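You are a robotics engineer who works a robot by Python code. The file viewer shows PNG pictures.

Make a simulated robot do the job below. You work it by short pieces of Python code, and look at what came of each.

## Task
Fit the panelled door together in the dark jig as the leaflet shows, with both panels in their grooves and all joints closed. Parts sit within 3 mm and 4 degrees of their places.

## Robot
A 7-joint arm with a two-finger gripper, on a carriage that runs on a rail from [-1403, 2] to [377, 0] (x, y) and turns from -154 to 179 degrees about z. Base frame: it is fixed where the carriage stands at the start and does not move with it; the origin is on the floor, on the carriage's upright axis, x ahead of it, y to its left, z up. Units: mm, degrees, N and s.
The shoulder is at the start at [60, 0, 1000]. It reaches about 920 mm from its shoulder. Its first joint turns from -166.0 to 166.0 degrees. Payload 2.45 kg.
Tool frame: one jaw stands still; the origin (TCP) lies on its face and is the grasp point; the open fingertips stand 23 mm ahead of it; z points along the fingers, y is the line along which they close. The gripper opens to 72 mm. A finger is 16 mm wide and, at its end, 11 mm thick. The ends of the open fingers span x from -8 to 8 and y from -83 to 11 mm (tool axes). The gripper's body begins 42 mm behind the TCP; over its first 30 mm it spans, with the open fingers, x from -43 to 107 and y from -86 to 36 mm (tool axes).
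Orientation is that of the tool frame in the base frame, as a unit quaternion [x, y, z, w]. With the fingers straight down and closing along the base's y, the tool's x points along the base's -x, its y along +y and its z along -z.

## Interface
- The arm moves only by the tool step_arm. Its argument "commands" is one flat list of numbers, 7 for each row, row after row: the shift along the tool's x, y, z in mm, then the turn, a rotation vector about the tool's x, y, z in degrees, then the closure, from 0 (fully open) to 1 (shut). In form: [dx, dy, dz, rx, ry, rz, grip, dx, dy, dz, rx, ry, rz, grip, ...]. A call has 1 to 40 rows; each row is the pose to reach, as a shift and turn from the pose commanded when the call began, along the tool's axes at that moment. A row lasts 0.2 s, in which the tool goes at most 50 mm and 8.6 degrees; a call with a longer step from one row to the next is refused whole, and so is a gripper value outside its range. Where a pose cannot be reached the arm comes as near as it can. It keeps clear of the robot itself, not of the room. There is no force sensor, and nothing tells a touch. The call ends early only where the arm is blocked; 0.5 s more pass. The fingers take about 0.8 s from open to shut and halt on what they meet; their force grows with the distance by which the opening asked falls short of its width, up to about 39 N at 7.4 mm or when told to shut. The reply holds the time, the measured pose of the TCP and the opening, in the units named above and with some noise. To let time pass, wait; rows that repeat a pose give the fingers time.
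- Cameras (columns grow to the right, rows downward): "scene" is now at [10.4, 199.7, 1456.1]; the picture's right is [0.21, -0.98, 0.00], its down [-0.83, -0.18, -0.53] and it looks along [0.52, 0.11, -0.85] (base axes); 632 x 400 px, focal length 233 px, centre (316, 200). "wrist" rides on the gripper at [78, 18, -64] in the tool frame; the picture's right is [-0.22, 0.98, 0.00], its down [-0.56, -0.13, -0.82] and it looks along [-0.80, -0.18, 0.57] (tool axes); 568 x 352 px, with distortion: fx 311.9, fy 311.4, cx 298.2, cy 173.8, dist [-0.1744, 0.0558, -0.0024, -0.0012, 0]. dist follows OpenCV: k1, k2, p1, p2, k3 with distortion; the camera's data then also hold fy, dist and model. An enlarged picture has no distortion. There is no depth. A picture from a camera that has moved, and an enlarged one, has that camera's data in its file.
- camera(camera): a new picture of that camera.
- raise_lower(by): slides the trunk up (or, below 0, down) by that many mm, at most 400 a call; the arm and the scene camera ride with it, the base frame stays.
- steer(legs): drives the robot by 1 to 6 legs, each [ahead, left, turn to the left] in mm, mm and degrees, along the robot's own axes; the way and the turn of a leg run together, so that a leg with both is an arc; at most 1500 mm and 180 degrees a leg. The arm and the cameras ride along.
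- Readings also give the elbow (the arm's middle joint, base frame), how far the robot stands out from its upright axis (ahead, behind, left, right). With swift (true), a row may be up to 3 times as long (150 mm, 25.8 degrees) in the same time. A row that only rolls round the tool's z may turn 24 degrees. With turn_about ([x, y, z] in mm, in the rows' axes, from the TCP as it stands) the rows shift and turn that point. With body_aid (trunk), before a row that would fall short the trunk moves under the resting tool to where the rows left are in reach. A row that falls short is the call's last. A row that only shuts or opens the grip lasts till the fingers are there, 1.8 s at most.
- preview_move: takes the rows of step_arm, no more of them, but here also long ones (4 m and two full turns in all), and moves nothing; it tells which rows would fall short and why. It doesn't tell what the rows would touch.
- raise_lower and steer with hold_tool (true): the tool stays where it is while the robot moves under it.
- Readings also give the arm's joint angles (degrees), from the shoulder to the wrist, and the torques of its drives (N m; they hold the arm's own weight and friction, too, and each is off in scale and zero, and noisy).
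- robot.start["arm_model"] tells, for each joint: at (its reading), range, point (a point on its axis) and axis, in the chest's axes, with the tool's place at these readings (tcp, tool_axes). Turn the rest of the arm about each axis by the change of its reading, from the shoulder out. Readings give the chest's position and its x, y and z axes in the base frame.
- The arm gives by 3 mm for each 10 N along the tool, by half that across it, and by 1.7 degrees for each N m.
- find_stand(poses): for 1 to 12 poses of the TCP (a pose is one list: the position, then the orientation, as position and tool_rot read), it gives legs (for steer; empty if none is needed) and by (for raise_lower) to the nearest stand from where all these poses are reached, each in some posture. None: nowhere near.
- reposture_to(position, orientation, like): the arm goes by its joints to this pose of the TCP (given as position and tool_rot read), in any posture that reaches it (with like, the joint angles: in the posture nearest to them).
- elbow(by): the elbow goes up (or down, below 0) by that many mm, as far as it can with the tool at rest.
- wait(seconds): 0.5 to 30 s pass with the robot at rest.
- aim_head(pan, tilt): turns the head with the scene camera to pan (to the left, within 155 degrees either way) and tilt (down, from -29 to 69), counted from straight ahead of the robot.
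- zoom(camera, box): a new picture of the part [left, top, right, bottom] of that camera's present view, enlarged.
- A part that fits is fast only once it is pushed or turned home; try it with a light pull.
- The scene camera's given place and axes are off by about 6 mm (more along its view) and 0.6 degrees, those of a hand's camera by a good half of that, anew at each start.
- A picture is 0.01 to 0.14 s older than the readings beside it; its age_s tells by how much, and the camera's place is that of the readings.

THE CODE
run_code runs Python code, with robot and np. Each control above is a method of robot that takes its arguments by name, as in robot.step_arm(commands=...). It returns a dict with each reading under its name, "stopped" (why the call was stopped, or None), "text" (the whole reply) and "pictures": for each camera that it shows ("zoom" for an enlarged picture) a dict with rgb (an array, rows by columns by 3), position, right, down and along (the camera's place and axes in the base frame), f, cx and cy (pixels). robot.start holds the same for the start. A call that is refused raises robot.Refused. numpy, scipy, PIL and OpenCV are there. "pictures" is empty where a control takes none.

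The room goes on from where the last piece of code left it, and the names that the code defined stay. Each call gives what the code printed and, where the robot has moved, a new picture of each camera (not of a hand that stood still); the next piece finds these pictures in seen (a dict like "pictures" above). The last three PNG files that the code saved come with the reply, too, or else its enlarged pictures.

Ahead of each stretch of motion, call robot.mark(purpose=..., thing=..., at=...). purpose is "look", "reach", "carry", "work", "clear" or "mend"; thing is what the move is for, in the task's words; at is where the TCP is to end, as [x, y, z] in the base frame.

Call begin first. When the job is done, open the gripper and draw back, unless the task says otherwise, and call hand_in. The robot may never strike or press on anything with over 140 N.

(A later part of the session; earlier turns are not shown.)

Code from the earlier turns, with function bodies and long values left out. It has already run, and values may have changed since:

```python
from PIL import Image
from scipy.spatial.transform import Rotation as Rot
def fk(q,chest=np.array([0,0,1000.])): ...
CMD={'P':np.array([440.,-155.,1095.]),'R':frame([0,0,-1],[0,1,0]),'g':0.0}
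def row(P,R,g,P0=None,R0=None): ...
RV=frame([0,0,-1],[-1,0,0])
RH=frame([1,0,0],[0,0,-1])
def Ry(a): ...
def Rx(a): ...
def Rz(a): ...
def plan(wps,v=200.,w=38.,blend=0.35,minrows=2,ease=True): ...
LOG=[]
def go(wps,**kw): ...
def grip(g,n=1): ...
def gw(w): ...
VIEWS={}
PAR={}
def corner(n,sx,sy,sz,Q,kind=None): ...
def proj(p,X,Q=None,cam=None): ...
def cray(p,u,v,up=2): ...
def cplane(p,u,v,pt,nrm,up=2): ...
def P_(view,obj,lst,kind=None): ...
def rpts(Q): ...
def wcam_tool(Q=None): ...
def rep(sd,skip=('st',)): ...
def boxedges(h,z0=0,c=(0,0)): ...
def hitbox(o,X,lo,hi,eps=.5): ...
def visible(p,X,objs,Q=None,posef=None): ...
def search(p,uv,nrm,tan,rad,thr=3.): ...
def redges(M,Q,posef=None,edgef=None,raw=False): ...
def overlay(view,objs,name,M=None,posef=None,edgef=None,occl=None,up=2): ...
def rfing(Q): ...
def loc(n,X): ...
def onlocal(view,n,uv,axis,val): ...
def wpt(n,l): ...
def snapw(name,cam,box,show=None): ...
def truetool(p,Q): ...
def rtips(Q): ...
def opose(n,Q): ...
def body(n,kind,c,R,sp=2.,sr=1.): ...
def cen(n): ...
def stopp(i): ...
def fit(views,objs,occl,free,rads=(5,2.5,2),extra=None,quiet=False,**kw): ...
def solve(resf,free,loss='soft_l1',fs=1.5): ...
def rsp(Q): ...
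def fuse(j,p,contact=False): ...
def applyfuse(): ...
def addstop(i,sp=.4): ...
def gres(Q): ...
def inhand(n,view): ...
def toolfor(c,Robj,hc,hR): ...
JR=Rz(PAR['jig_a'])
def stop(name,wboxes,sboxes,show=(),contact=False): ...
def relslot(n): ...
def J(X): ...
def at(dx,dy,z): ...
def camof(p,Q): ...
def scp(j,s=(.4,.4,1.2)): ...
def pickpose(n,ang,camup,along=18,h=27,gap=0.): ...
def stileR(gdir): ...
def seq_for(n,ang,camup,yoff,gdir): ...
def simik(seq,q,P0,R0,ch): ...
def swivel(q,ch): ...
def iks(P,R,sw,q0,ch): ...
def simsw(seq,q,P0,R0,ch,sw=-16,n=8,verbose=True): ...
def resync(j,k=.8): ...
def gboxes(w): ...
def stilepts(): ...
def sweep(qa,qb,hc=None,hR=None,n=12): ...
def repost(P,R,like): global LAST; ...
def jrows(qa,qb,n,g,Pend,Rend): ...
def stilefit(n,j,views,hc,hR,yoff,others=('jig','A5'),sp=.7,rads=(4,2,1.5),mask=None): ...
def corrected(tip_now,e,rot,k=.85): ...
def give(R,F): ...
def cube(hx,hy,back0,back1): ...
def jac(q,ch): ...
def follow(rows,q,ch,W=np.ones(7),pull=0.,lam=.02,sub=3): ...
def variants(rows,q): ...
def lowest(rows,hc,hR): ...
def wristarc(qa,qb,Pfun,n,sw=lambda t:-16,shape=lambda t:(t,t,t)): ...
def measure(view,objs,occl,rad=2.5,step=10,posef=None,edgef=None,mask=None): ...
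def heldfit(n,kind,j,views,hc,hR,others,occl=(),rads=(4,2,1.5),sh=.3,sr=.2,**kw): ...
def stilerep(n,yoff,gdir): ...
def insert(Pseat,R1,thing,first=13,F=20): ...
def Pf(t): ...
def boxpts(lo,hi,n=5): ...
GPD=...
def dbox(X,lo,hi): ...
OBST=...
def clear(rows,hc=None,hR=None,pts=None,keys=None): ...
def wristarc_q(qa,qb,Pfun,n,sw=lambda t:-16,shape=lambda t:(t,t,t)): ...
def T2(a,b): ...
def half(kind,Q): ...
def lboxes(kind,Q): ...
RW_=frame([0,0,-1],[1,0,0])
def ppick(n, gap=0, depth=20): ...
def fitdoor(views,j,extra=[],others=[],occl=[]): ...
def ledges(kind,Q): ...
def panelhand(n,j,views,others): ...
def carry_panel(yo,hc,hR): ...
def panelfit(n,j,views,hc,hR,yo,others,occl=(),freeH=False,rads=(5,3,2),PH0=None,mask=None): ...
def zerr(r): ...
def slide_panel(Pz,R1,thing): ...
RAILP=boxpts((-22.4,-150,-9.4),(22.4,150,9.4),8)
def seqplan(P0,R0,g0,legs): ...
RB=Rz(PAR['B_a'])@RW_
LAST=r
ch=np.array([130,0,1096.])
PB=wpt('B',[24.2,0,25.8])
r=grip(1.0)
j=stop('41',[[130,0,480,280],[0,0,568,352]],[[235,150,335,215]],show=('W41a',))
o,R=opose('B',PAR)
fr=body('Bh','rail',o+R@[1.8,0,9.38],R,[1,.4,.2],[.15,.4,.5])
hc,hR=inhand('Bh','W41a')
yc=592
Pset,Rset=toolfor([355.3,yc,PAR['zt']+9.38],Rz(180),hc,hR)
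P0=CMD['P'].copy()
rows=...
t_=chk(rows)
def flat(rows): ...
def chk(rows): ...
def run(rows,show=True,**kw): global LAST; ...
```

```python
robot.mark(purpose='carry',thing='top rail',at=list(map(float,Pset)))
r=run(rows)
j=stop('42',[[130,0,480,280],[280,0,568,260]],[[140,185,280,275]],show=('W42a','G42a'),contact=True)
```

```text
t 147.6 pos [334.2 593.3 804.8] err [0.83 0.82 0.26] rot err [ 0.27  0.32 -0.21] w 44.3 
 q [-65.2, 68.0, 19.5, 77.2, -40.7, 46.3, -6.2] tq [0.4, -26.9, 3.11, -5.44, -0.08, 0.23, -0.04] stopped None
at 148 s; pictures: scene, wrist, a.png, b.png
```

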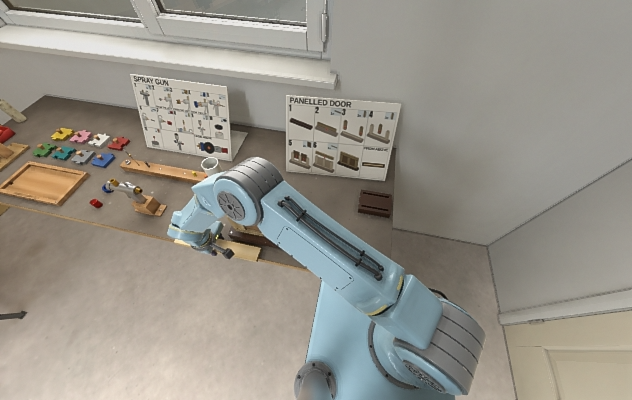

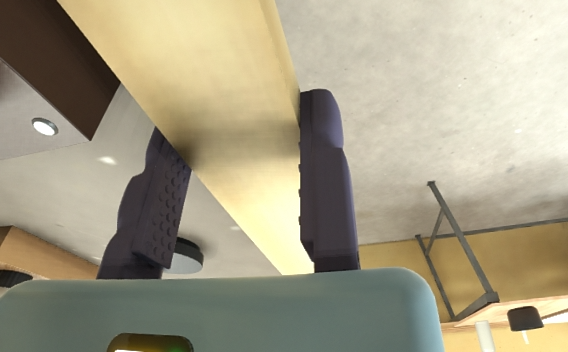

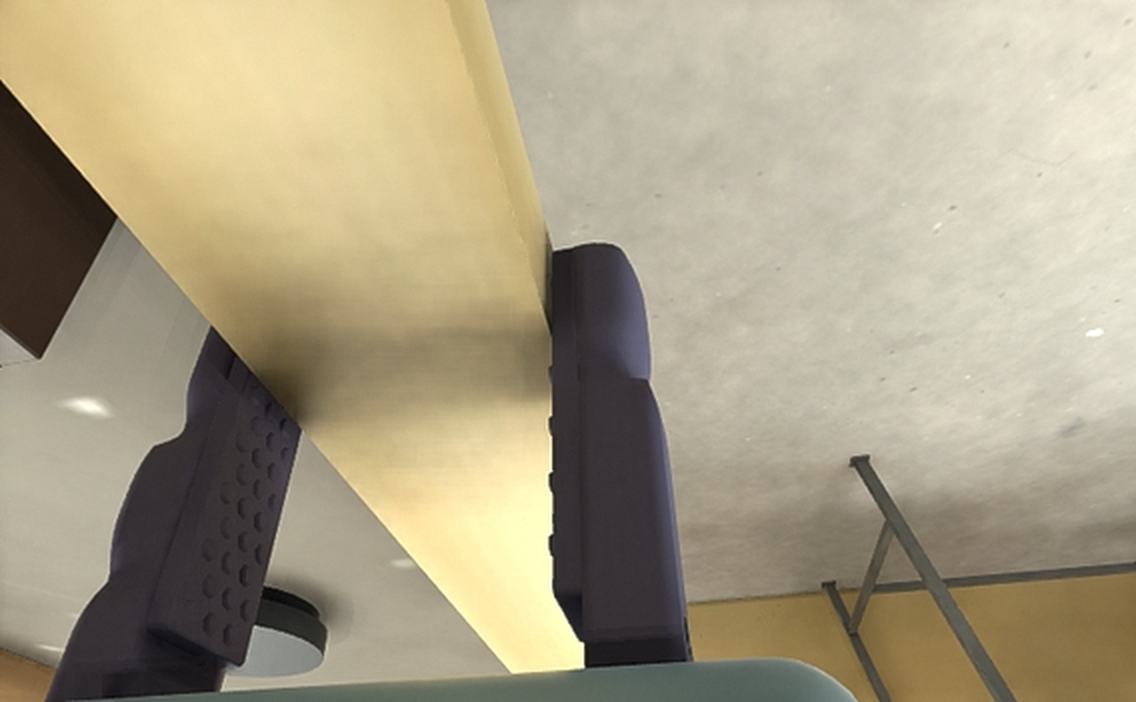

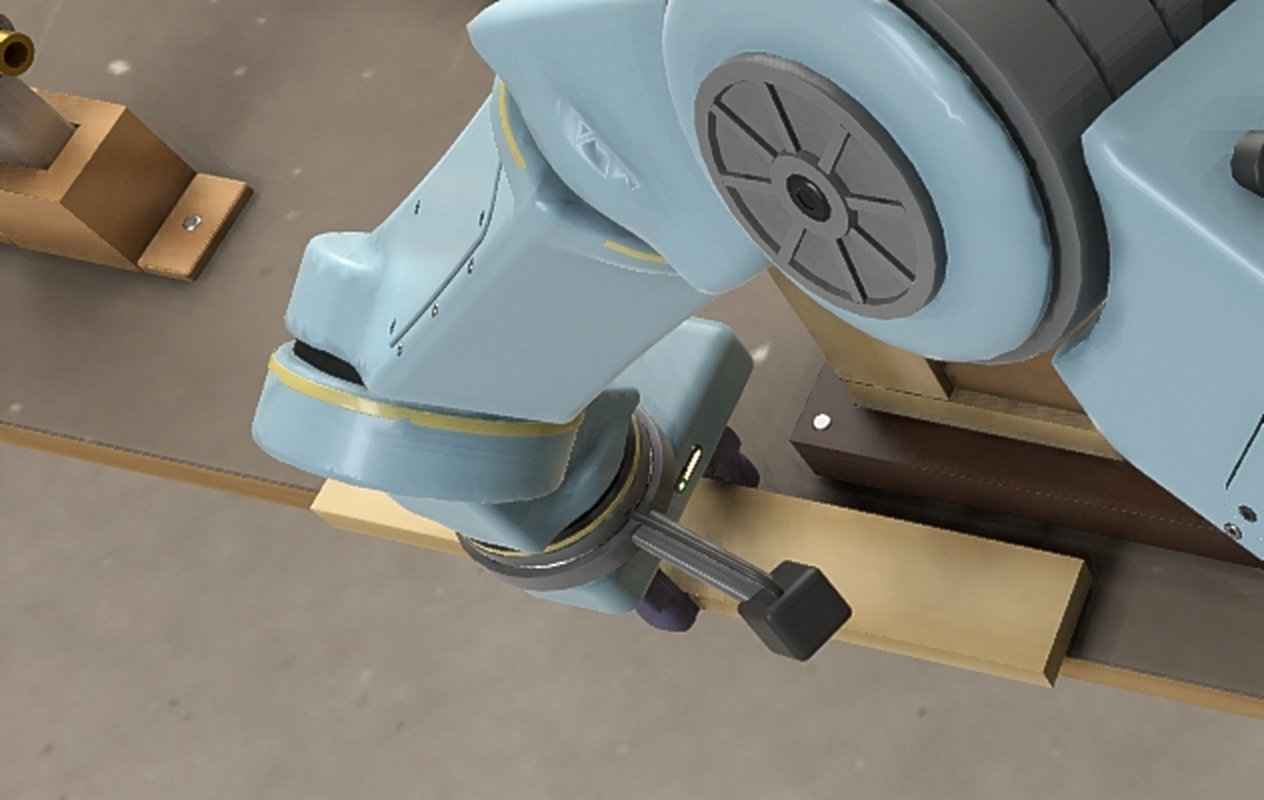

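```python
import inspect
M=heldfit('Bp','rail',j,['W42a','G42a'],hc,hR,['jig'],['A5','L','Mm','Rr'])
print(cen('Bp'), opose('Bp',PAR)[1].round(3), inhand('Bp','W42a'))
overlay('W42a',['Bp','jig'],'a.png',M)
overlay('G42a',['Bp','jig'],'b.png',M)
Image.fromarray(VIEWS['W42b']['rgb']).save('c.png')
```

```text
Bp_x 356.08(0.24), Bp_y 592.32(0.24), Bp_z 788.07(0.56), Bp_rx 0.04(0.15), Bp_ry 0.08(0.16), Bp_rz -0.03(0.10), sc65_x -0.00(0.21), sc65_y 0.05(0.27), sc65_z 0.04(0.57), st65_tx 0.53(0.23), st65_ty -0.76(0.19), st65_tz 0.08(0.54), st65_rx 0.01(0.09), st65_ry 0.02(0.10), st65_rz -0.04(0.08) | n 154 med 0.14
[356.08 592.32 788.07] [[-1.   -0.    0.01]
 [ 0.   -1.   -0.01]
 [ 0.01 -0.01  1.  ]] (array([  0.44, -21.83,  16.74]), array([[ 0.  ,  1.  ,  0.01],
       [ 1.  , -0.  , -0.  ],
       [-0.  ,  0.01, -1.  ]]))
at 148 s; pictures: a.png, b.png, c.png
```

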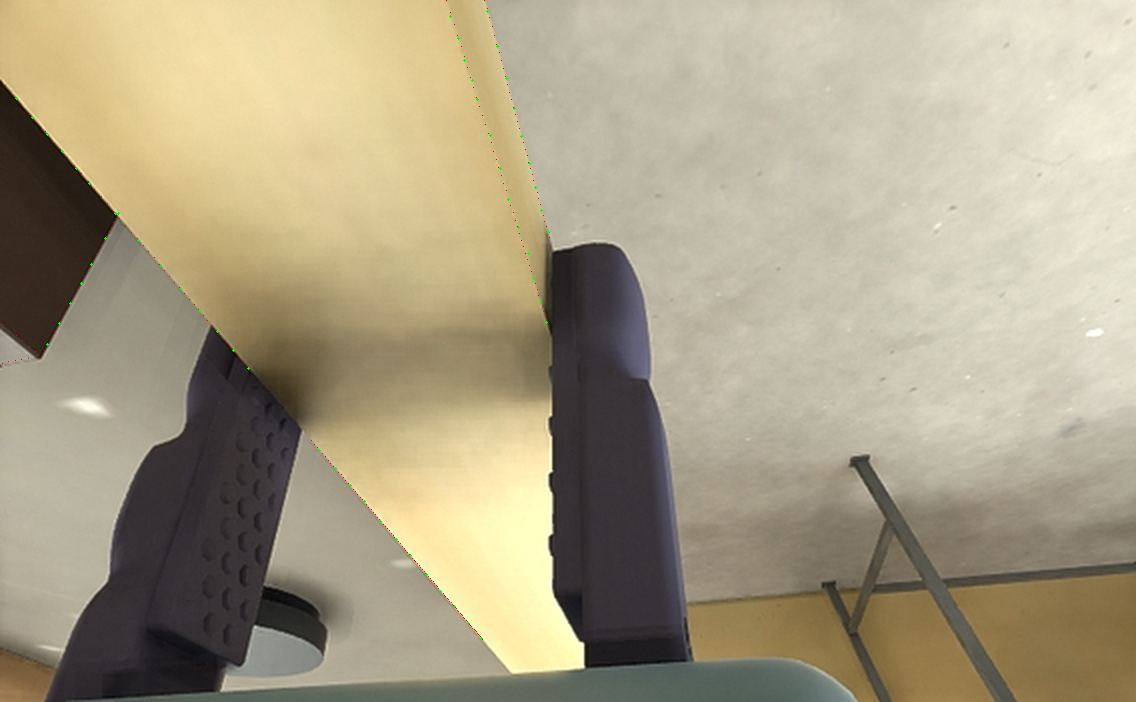

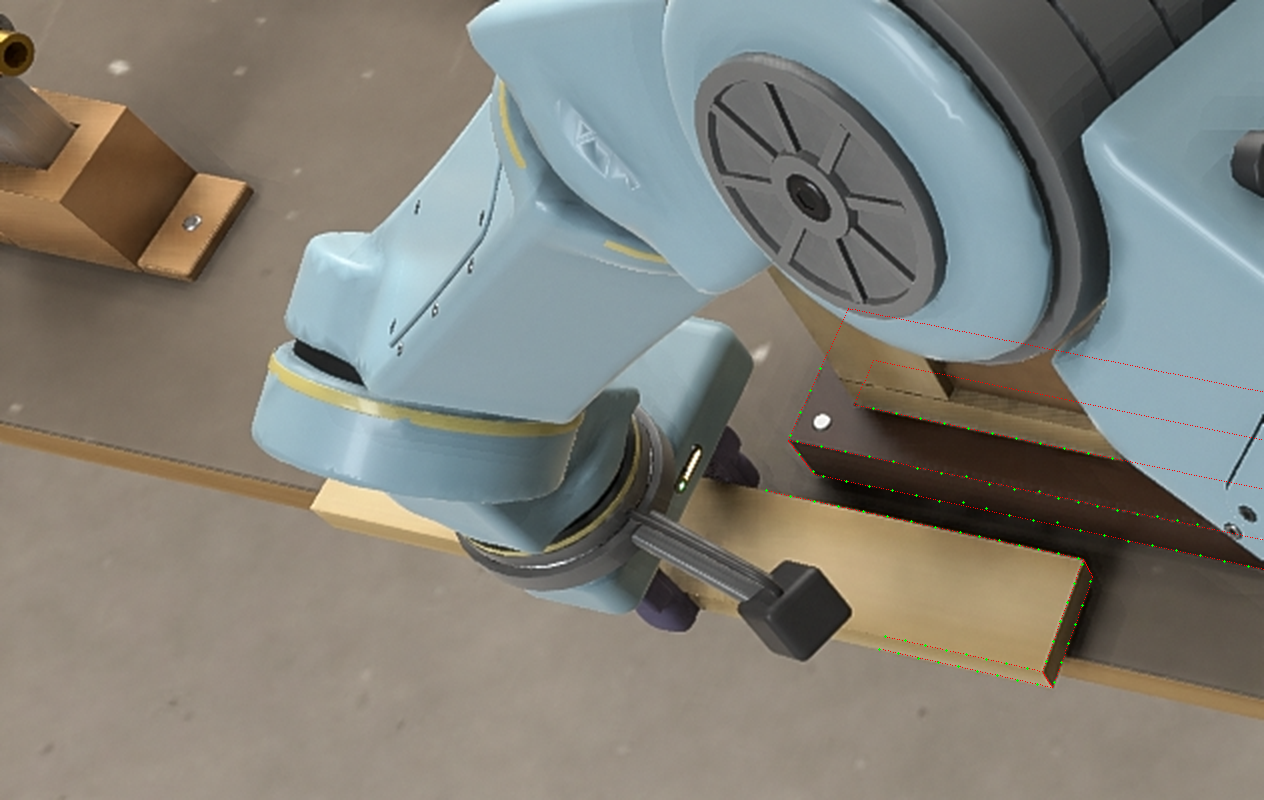

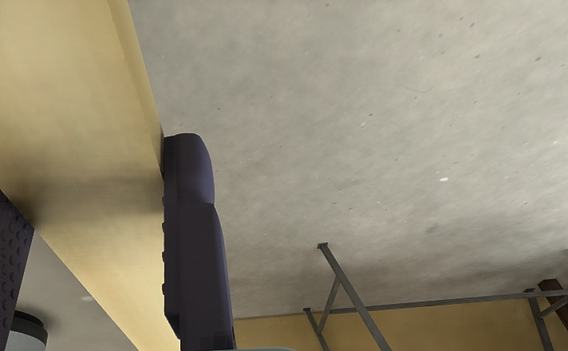

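```python
for u,v in [(0,423),(150,455),(312,489),(1070,657),(1262,696)]:
    print(cplane(VIEWS['G42a'],u,v,[0,0,770.3],[0,0,1]))
im=Image.fromarray(VIEWS['G42a']['rgb']);im.crop((480,290,632,380)).resize((1216,720),Image.LANCZOS).save('a.png')
print(OBST.keys(), Pset, Rset.round(3))
```

```text
[348.97 906.5  770.3 ]
[349.15 838.09 770.3 ]
[349.55 765.69 770.3 ]
[348.   442.96 770.3 ]
[348.95 366.08 770.3 ]
dict_keys(['right', 'left', 'rail', 'panels', 'table', 'mid', 'door', 'cup', 'leaf']) [333.37 592.48 796.54] [[-0.   -1.   -0.  ]
 [-1.    0.   -0.01]
 [ 0.01  0.   -1.  ]]
at 148 s; pictures: a.png
```

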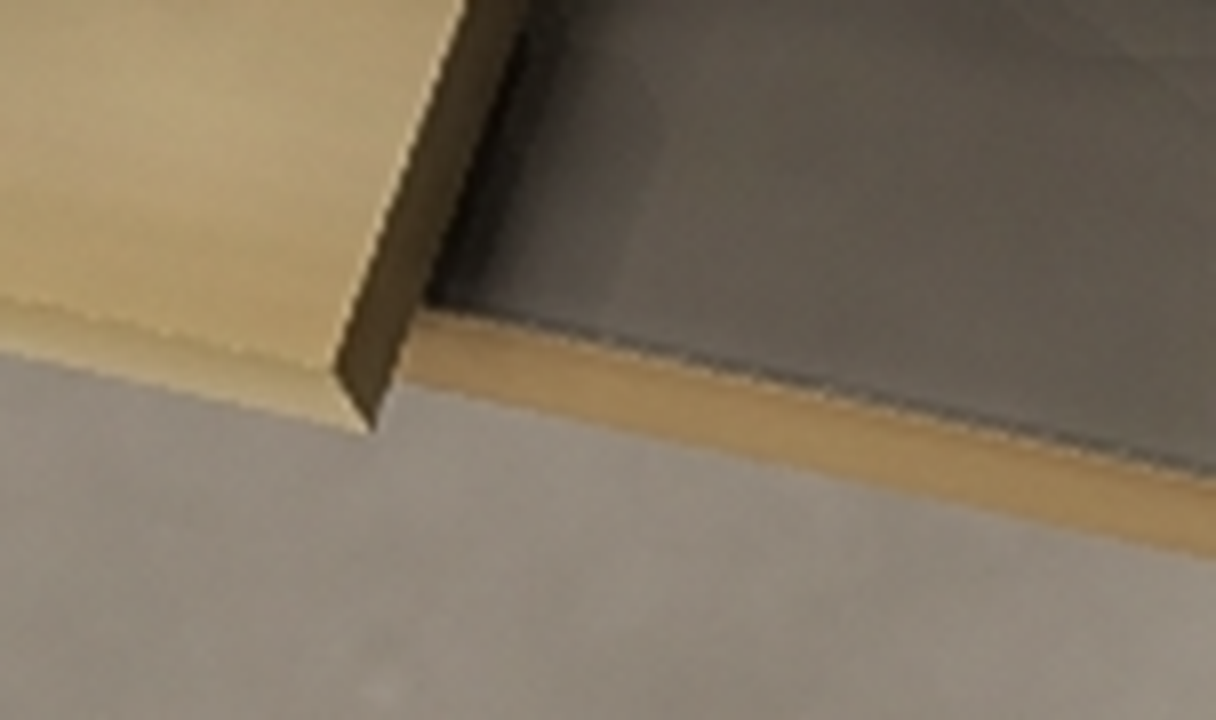

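```python
P0=Pset+[0,0,-0.6]
robot.mark(purpose='carry',thing='top rail',at=P0.tolist())
r=go([(P0,Rset,1)],v=25,blend=.15)
robot.mark(purpose='clear',thing='top rail',at=(P0+[-3,0,10]).tolist())
r=grip(gw(54))
j=stop('43',[[130,0,480,280]],[[120,170,330,300]],show=('W43a','G43a'))
```

```text
t 148.5 pos [334.7 592.6 797.2] err [1.33 0.12 1.26] rot err [ 0.02  0.08 -0.29] w 44.3 
 q [-65.4, 68.9, 19.3, 76.7, -40.7, 46.0, -6.0] tq [-0.07, -26.18, 2.74, -5.26, -0.18, 0.25, -0.05] stopped None
t 149.1 pos [334.5 592.7 797.3] err [1.13 0.22 1.36] rot err [ 0.02  0.08 -0.29] w 54.4 
 q [-65.5, 68.9, 19.3, 76.6, -40.8, 46.0, -6.1] tq [0.23, -26.06, 3.27, -5.33, -0.1, 0.19, 0.01] stopped None
at 149 s; pictures: scene, wrist, a.png, b.png
```

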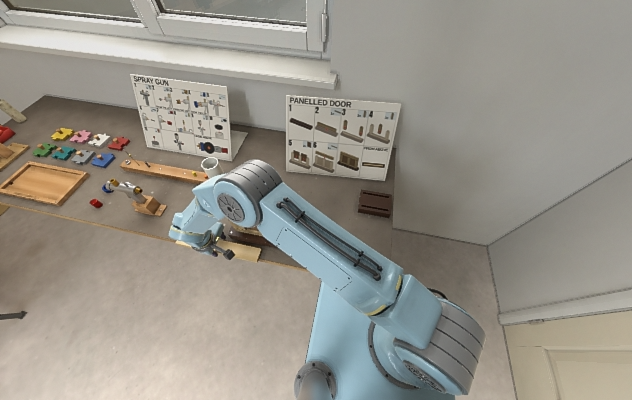

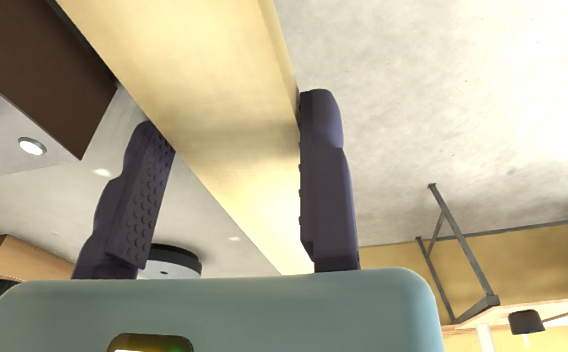

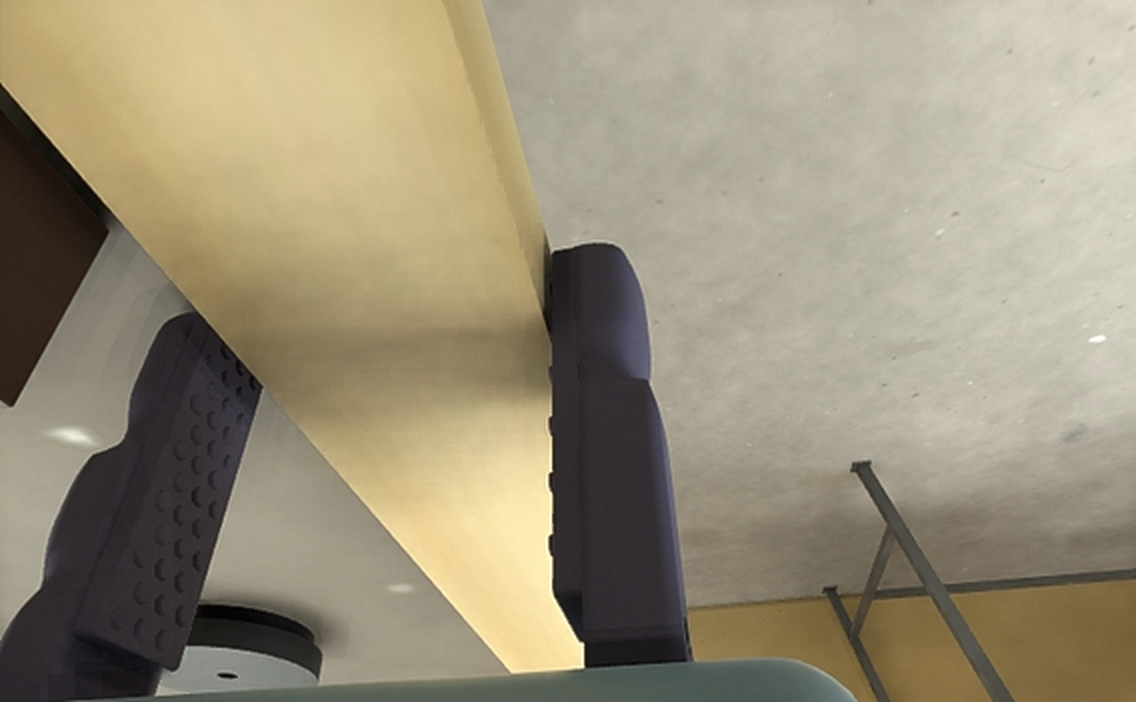

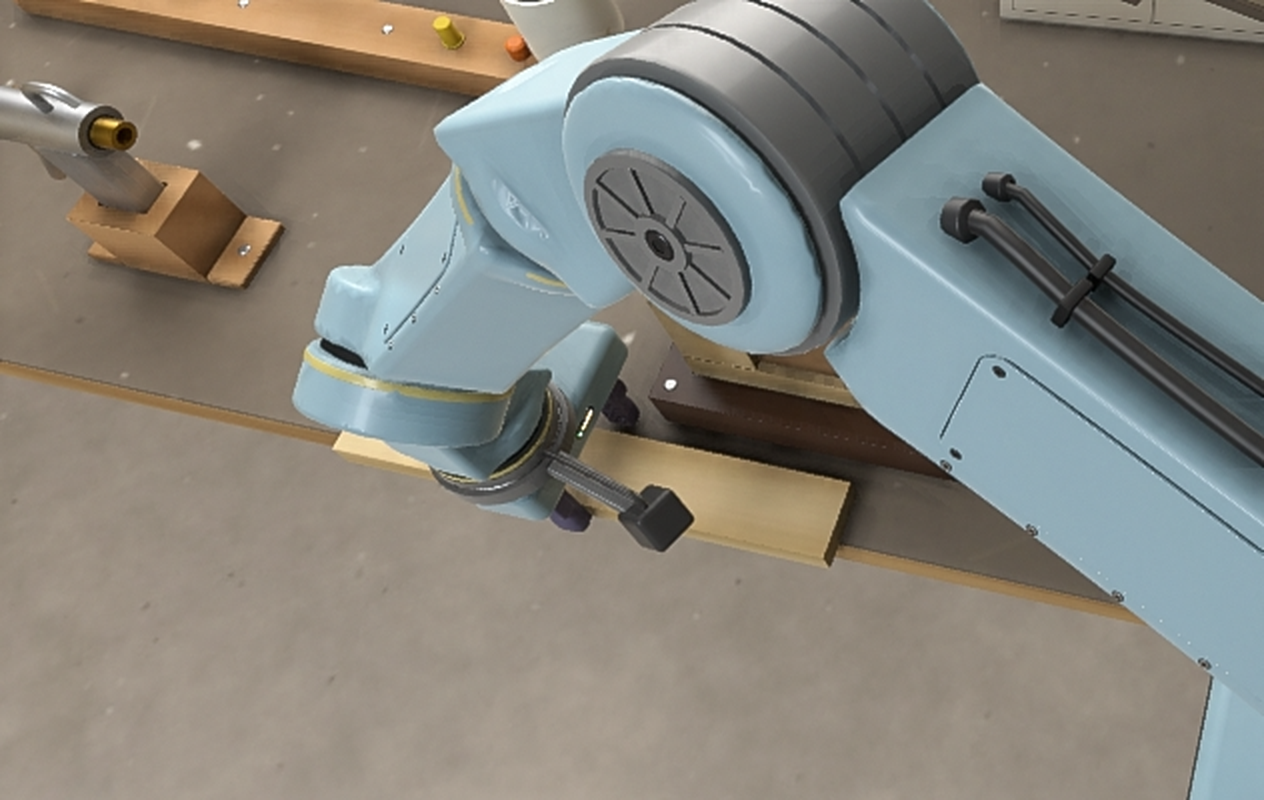

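```python
RB=opose('Bp',PAR)[1]
fr=body('Bq','rail',[356.2,592.3,779.65],JR.T@JR@Rz(180),[2,2,.15],[.05,.1,1])
M=fit(['W43a','G43a'],['Bq','jig'],['Bq','jig','A5','L','Mm','Rr'],fr+scp(j)+stopp(j),rads=(4,2,1.5))
print(cen('Bq'))
yc=cen('Bq')[1]
wps=[(P0+[-3,0,10],RV),(P0+[-6,0,28],Ry(-8)@RV),(P0+[-31,0,3],Ry(-48)@RV),([296,yc,767],RH,gw(36))]
rows=plan(wps,blend=.25,w=35)
print(len(rows),chk(rows))
print(follow(rows,np.array(LAST['joint angles']),ch))
OBST['railB']=[(cen('Bq')-[22.3,150,9.35],cen('Bq')+[22.3,150,9.35])]
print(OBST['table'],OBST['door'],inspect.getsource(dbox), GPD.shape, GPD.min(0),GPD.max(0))
clear(rows,keys=['door','table'])
# finger clearance with real opening
def fingerpts(w):
    return np.r_[boxpts((-8,0,-42),(8,11,23)),boxpts((-8,-w-11,-42),(8,-w,23))]
for P,R,g in rows:
    w=72*(1-g);X=P+fingerpts(w)@R.T
    print(P.round(1),round(w),'rail %.1f table %.1f'%(dbox(X,*OBST['railB'][0]),min(dbox(X,*b) for b in OBST['table'])))
```

```text
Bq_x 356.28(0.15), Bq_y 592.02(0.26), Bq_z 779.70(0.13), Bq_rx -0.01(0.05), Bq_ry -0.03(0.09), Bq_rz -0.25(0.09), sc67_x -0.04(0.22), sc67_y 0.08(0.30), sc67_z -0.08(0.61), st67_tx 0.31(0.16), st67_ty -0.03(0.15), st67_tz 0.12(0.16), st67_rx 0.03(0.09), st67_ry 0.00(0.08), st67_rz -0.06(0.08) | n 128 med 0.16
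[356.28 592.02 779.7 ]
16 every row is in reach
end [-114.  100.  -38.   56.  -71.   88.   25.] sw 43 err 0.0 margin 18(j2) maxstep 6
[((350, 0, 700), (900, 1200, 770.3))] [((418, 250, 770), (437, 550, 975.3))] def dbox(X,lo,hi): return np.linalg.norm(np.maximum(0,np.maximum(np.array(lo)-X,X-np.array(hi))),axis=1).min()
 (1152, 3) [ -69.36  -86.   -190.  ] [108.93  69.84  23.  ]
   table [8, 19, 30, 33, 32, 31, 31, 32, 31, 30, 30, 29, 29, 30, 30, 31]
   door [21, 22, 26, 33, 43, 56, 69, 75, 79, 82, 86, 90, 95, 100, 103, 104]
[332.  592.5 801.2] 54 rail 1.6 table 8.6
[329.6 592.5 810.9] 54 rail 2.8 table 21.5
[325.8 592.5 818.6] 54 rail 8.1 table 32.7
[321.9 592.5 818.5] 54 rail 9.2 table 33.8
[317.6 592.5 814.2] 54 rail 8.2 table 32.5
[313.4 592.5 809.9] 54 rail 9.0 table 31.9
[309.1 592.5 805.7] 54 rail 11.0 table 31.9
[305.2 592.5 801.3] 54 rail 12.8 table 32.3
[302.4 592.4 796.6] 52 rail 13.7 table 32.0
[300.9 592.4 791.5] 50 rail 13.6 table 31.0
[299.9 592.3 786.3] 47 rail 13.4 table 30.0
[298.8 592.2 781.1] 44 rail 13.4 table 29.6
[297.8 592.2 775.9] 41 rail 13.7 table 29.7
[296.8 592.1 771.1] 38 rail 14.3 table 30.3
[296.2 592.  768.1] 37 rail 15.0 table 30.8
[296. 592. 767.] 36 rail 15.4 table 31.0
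at 149 s; pictures: scene, wrist
```

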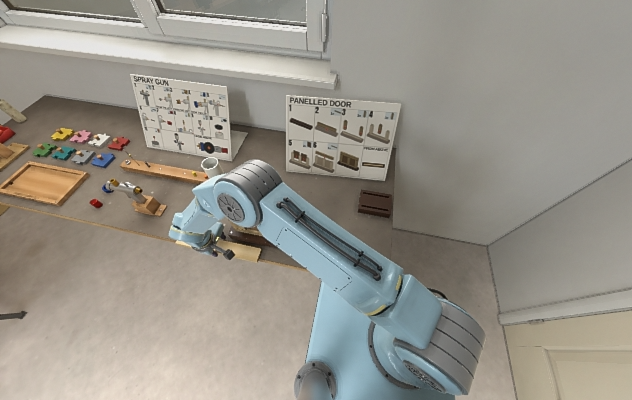

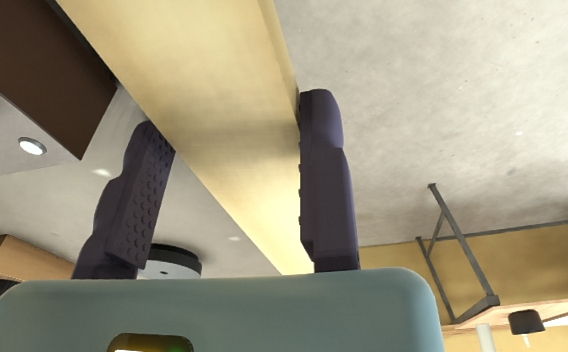

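```python
print(LAST['elbow'])
wps=[(P0+[-4,0,6],RV),(P0+[-6,0,28],Ry(-8)@RV),(P0+[-31,0,3],Ry(-48)@RV),([296,yc,767],RH,gw(36))]
rows=plan(wps,blend=.25,w=35)
for P,R,g in rows[:5]:
    w=72*(1-g);X=P+fingerpts(w)@R.T
    print(P.round(1),round(w),'rail %.1f table %.1f'%(dbox(X,*OBST['railB'][0]),min(dbox(X,*b) for b in OBST['table'])))
```

```text
[340.1, 362.6, 1206.0]
[331.8 592.5 800.3] 54 rail 1.9 table 7.8
[329.3 592.5 809.9] 54 rail 3.1 table 20.6
[325.6 592.5 817.9] 54 rail 7.6 table 32.3
[321.9 592.5 818.4] 54 rail 9.2 table 33.8
[317.6 592.5 814.2] 54 rail 8.2 table 32.5
at 149 s; pictures: none, as the robot has not moved
```

```python
src=inspect.getsource(follow).replace('def follow','def followq').replace("    return 'end","    return Qs\n    return 'end")
exec(src)
def armclear(rows,q,ch,key='door'):
    Qs=followq(rows,np.array(q,float),ch);out=[]
    for q_ in Qs:
        p=fk(q_,ch)[2];S,E,W=p[1],p[3],p[5]
        up=S+np.linspace(0,1,20)[:,None]*(E-S);fo=E+np.linspace(0,1,20)[:,None]*(W-E)
        out.append((E.round().tolist(),W.round().tolist(),int(min(dbox(up,*b) for b in OBST[key])),int(min(dbox(fo,*b) for b in OBST[key])),int(dbox(fo,*OBST['table'][0]))))
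    return out,Qs
o,Qs=armclear(rows,LAST['joint angles'],ch)
for x in o: print(x)
```

```text
([335.0, 363.0, 1213.0], [329.0, 593.0, 982.0], 238, 95, 212)
([320.0, 365.0, 1224.0], [316.0, 593.0, 991.0], 249, 109, 223)
([291.0, 370.0, 1235.0], [294.0, 592.0, 997.0], 265, 132, 233)
([258.0, 377.0, 1237.0], [269.0, 592.0, 992.0], 278, 155, 236)
([224.0, 383.0, 1230.0], [245.0, 592.0, 981.0], 288, 178, 235)
([191.0, 389.0, 1220.0], [221.0, 592.0, 966.0], 296, 200, 234)
([161.0, 392.0, 1205.0], [199.0, 592.0, 950.0], 303, 223, 234)
([133.0, 393.0, 1186.0], [179.0, 592.0, 932.0], 309, 242, 235)
([108.0, 394.0, 1164.0], [161.0, 592.0, 911.0], 313, 260, 235)
([88.0, 392.0, 1140.0], [147.0, 592.0, 888.0], 315, 274, 234)
([72.0, 390.0, 1112.0], [136.0, 592.0, 864.0], 317, 285, 233)
([60.0, 386.0, 1083.0], [127.0, 592.0, 839.0], 317, 294, 233)
([52.0, 381.0, 1052.0], [120.0, 592.0, 813.0], 316, 300, 233)
([49.0, 375.0, 1023.0], [116.0, 592.0, 788.0], 315, 304, 234)
([49.0, 371.0, 1004.0], [115.0, 592.0, 773.0], 313, 306, 235)
([49.0, 369.0, 997.0], [114.0, 592.0, 767.0], 312, 306, 235)
at 149 s; pictures: none, as the robot has not moved
```

```python
robot.mark(purpose='reach',thing='top rail',at=[296,float(yc),767])
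r=run(rows)
j=stop('44',[[130,0,480,280]],[[150,190,300,290]],show=('W44a','G44a'))
```

```text
t 154.7 pos [296.8 591.8 767.5] err [ 0.8  -0.22  0.5 ] rot err [ 0.11 -0.    0.11] w 36.2 
 q [-102.5, 94.5, -11.3, 56.2, -106.0, 105.1, 26.1] tq [0.06, -26.39, -2.64, -3.87, -0.55, 0.65, -0.08] stopped None
at 155 s; pictures: scene, wrist, a.png, b.png
```

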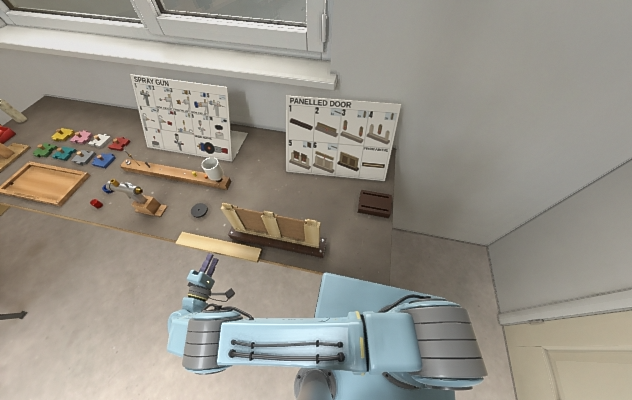

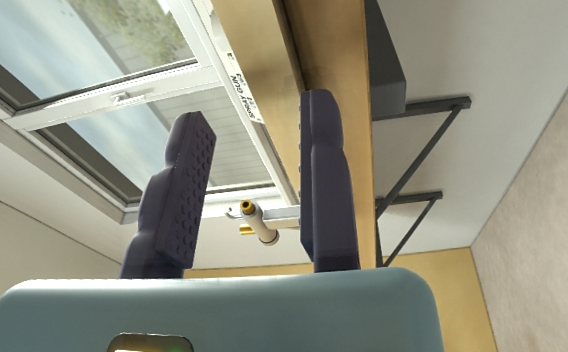

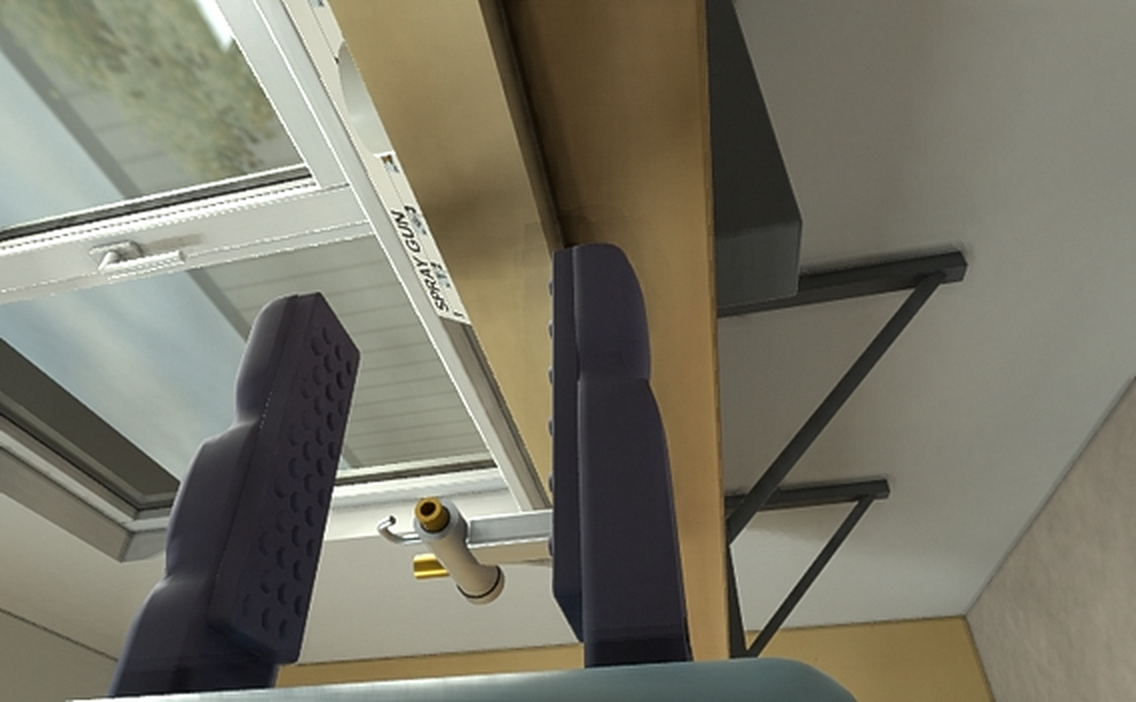

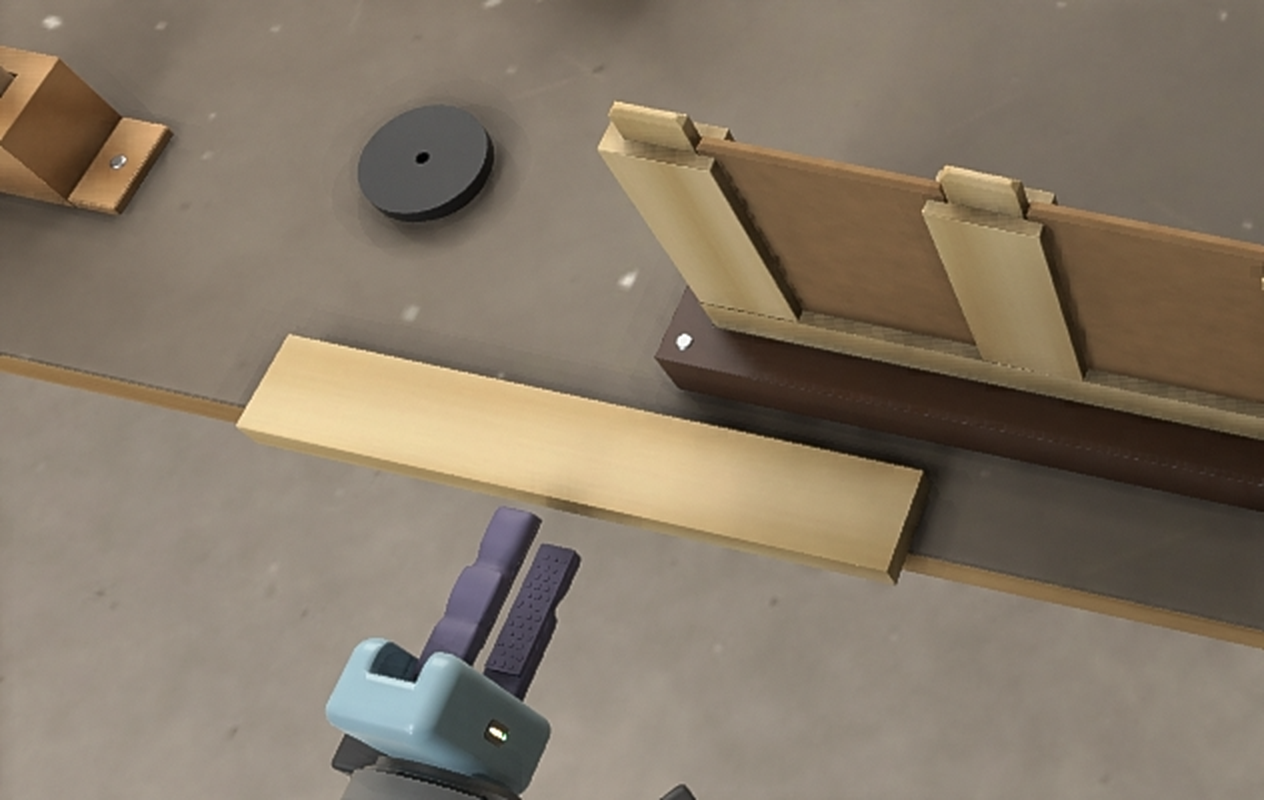

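```python
fr=body('Bq','rail',cen('Bq'),Rz(180-.25),[1,1,.15],[.05,.1,.5])
M=fit(['W44a','G44a'],['Bq','jig'],['Bq','jig','A5','L','Mm','Rr'],fr+scp(j)+stopp(j),rads=(4,2,1.5))
print(cen('Bq'),truetool(VIEWS['W44a'],PAR))
overlay('W44a',['Bq'],'a.png',M)
z=robot.zoom(camera='scene',box=[280,88,410,185])
Image.fromarray(z['pictures']['zoom']['rgb']).resize((1264,int(1264*z['pictures']['zoom']['rgb'].shape[0]/z['pictures']['zoom']['rgb'].shape[1])),Image.LANCZOS).save('b.png')
```

```text
Bq_x 356.61(0.13), Bq_y 592.00(0.19), Bq_z 779.64(0.14), Bq_rx 0.02(0.04), Bq_ry -0.17(0.09), Bq_rz -0.01(0.05), sc68_x 0.17(0.17), sc68_y -0.00(0.23), sc68_z 0.02(0.43), st68_tx -0.16(0.29), st68_ty -0.00(0.40), st68_tz 0.47(0.17), st68_rx -0.09(0.08), st68_ry 0.14(0.09), st68_rz -0.01(0.10) | n 218 med 0.12
[356.61 592.   779.64] (array([296.28, 592.13, 767.99]), array([[ 0., -0.,  1.],
       [-1., -0.,  0.],
       [ 0., -1., -0.]]))
at 155 s; pictures: a.png, b.png
```

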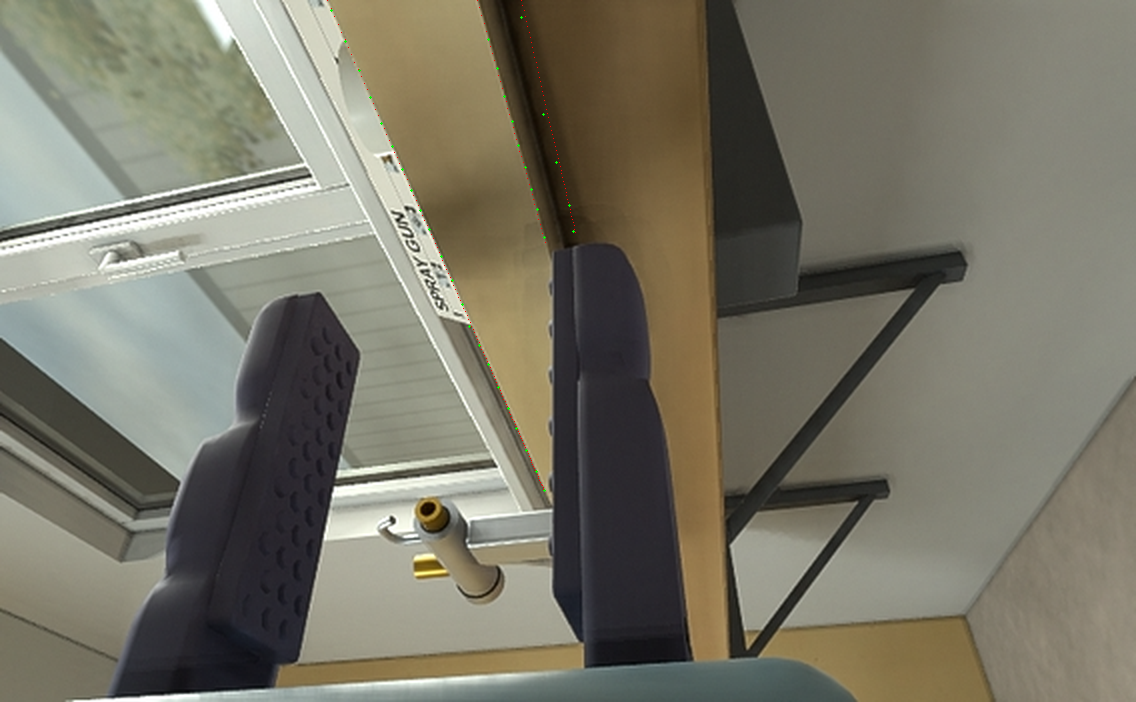

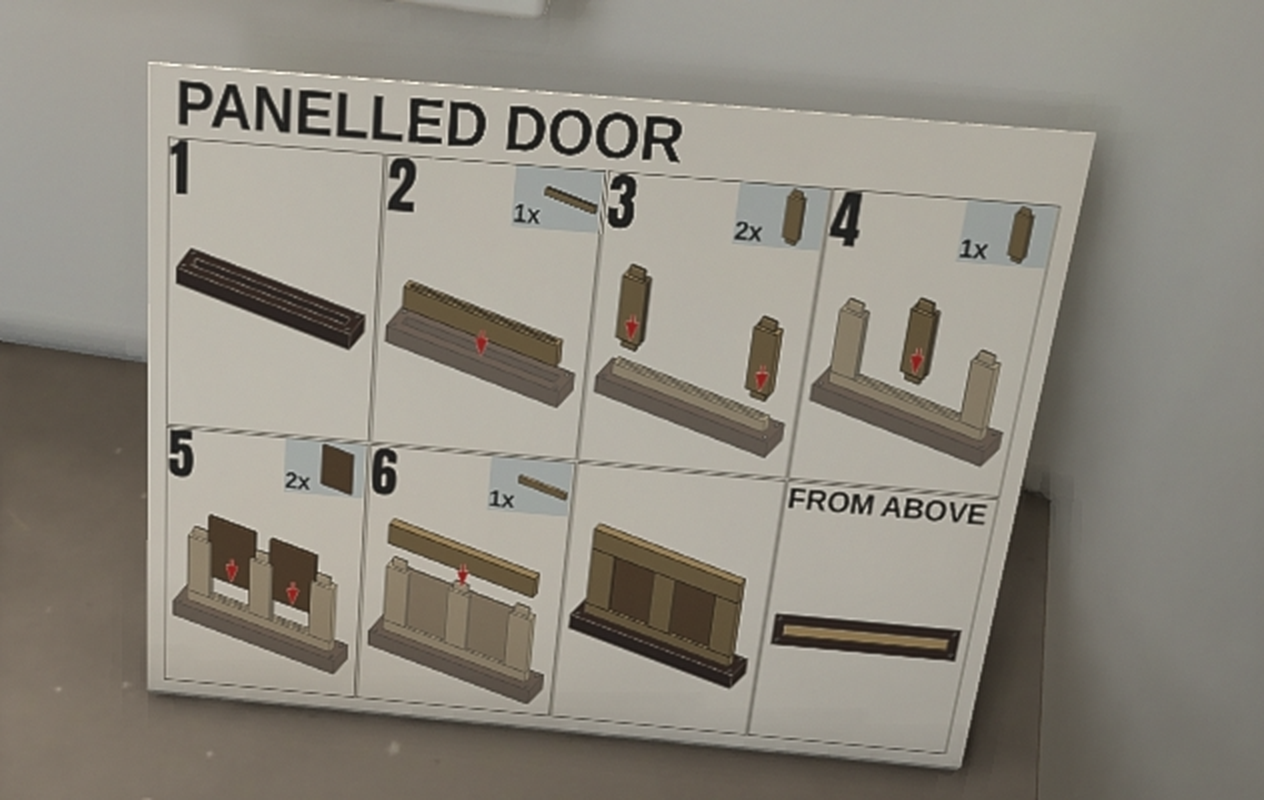

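```python
def edgepix(view,u,v0,v1,vert=True):
    im=VIEWS[view]['rgb'].astype(float)
    pr=im[v0:v1,u] if vert else im[u,v0:v1]
    return pr
for u in (20,60,100): print(u,[(v,tuple(VIEWS['G44a']['rgb'][v,u])) for v in range(int(176+u*.216),int(192+u*.216))].__repr__().replace('np.uint8',''))
for v in (20,100,200): print(v,[(u,tuple(VIEWS['W44a']['rgb'][v,u])) for u in range(int(348+v*.035),int(358+v*.035))].__repr__().replace('np.uint8',''))
```

```text
20 [(180, ((105), (92), (76))), (181, ((109), (92), (69))), (182, ((155), (131), (97))), (183, ((148), (119), (79))), (184, ((147), (115), (75))), (185, ((147), (114), (73))), (186, ((143), (110), (69))), (187, ((142), (110), (69))), (188, ((142), (111), (72))), (189, ((144), (118), (85))), (190, ((157), (138), (115))), (191, ((153), (140), (123))), (192, ((150), (138), (124))), (193, ((152), (140), (126))), (194, ((151), (140), (126))), (195, ((151), (140), (126)))]
60 [(188, ((133), (121), (107))), (189, ((107), (93), (76))), (190, ((121), (103), (78))), (191, ((149), (124), (90))), (192, ((147), (118), (78))), (193, ((141), (110), (70))), (194, ((143), (112), (72))), (195, ((142), (111), (72))), (196, ((142), (111), (72))), (197, ((145), (115), (78))), (198, ((147), (122), (92))), (199, ((155), (137), (116))), (200, ((149), (137), (122))), (201, ((146), (136), (123))), (202, ((147), (137), (123))), (203, ((146), (136), (122)))]
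100 [(197, ((137), (124), (109))), (198, ((123), (107), (87))), (199, ((149), (126), (97))), (200, ((149), (121), (84))), (201, ((145), (114), (75))), (202, ((141), (110), (70))), (203, ((145), (114), (74))), (204, ((145), (113), (74))), (205, ((141), (110), (71))), (206, ((141), (114), (78))), (207, ((146), (124), (96))), (208, ((155), (140), (121))), (209, ((150), (140), (127))), (210, ((149), (139), (127))), (211, ((148), (139), (126))), (212, ((148), (138), (126)))]
20 [(348, ((93), (74), (44))), (349, ((84), (65), (37))), (350, ((91), (73), (44))), (351, ((84), (66), (39))), (352, ((88), (74), (51))), (353, ((57), (49), (35))), (354, ((36), (33), (26))), (355, ((41), (40), (35))), (356, ((41), (40), (35))), (357, ((39), (39), (34)))]
100 [(351, ((128), (104), (66))), (352, ((117), (94), (59))), (353, ((95), (74), (40))), (354, ((105), (86), (54))), (355, ((92), (76), (51))), (356, ((71), (61), (44))), (357, ((37), (32), (23))), (358, ((41), (39), (34))), (359, ((40), (39), (35))), (360, ((38), (38), (34)))]
200 [(355, ((144), (116), (71))), (356, ((148), (121), (78))), (357, ((124), (99), (58))), (358, ((116), (94), (58))), (359, ((89), (73), (46))), (360, ((105), (95), (78))), (361, ((102), (97), (83))), (362, ((100), (95), (83))), (363, ((101), (96), (83))), (364, ((102), (98), (84)))]
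at 155 s; pictures: none, as the robot has not moved
```

```python
robot.mark(purpose='reach',thing='top rail',at=[323.2,592,770])
r=go([([323.0,592,766.7],RH,gw(28))],v=45,blend=.2)
j=stop('45',[[130,0,480,280]],[[150,190,300,290]],show=('W45a','G45a'))
fr=body('Bq','rail',cen('Bq'),Rz(180-.05),[.3,.3,.1],[.05,.1,.2])
M=fit(['W45a','G45a'],['Bq','jig'],['Bq','jig','A5','L','Mm','Rr'],fr+scp(j)+stopp(j),rads=(3,2,1.5))
print(cen('Bq'),truetool(VIEWS['W45a'],PAR),inhand('Bq','W45a'))
```

```text
t 156.5 pos [324.  591.9 766.5] err [ 1.  -0.1 -0.2] rot err [ 0.11 -0.    0.11] w 27.6 
 q [-100.3, 94.3, -11.8, 57.2, -106.6, 102.6, 27.9] tq [-0.08, -25.76, -2.68, -4.39, -0.6, 0.79, -0.09] stopped None
Bq_x 356.59(0.11), Bq_y 591.99(0.16), Bq_z 779.64(0.10), Bq_rx -0.02(0.04), Bq_ry 0.06(0.09), Bq_rz -0.22(0.05), sc69_x 0.18(0.16), sc69_y 0.05(0.22), sc69_z -0.11(0.42), st69_tx 0.54(0.27), st69_ty -0.00(0.40), st69_tz 0.27(0.16), st69_rx 0.13(0.08), st69_ry -0.07(0.09), st69_rz 0.06(0.10) | n 210 med 0.18
[356.59 591.99 779.64] (array([323.91, 592.13, 767.05]), array([[ 0.,  0.,  1.],
       [-1.,  0.,  0.],
       [-0., -1.,  0.]])) (array([  0.18, -12.57,  32.69]), array([[-0.01,  1.  , -0.  ],
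       [-0.  , -0.  , -1.  ],
       [-1.  , -0.01,  0.  ]]))
at 157 s; pictures: scene, wrist, a.png, b.png
```

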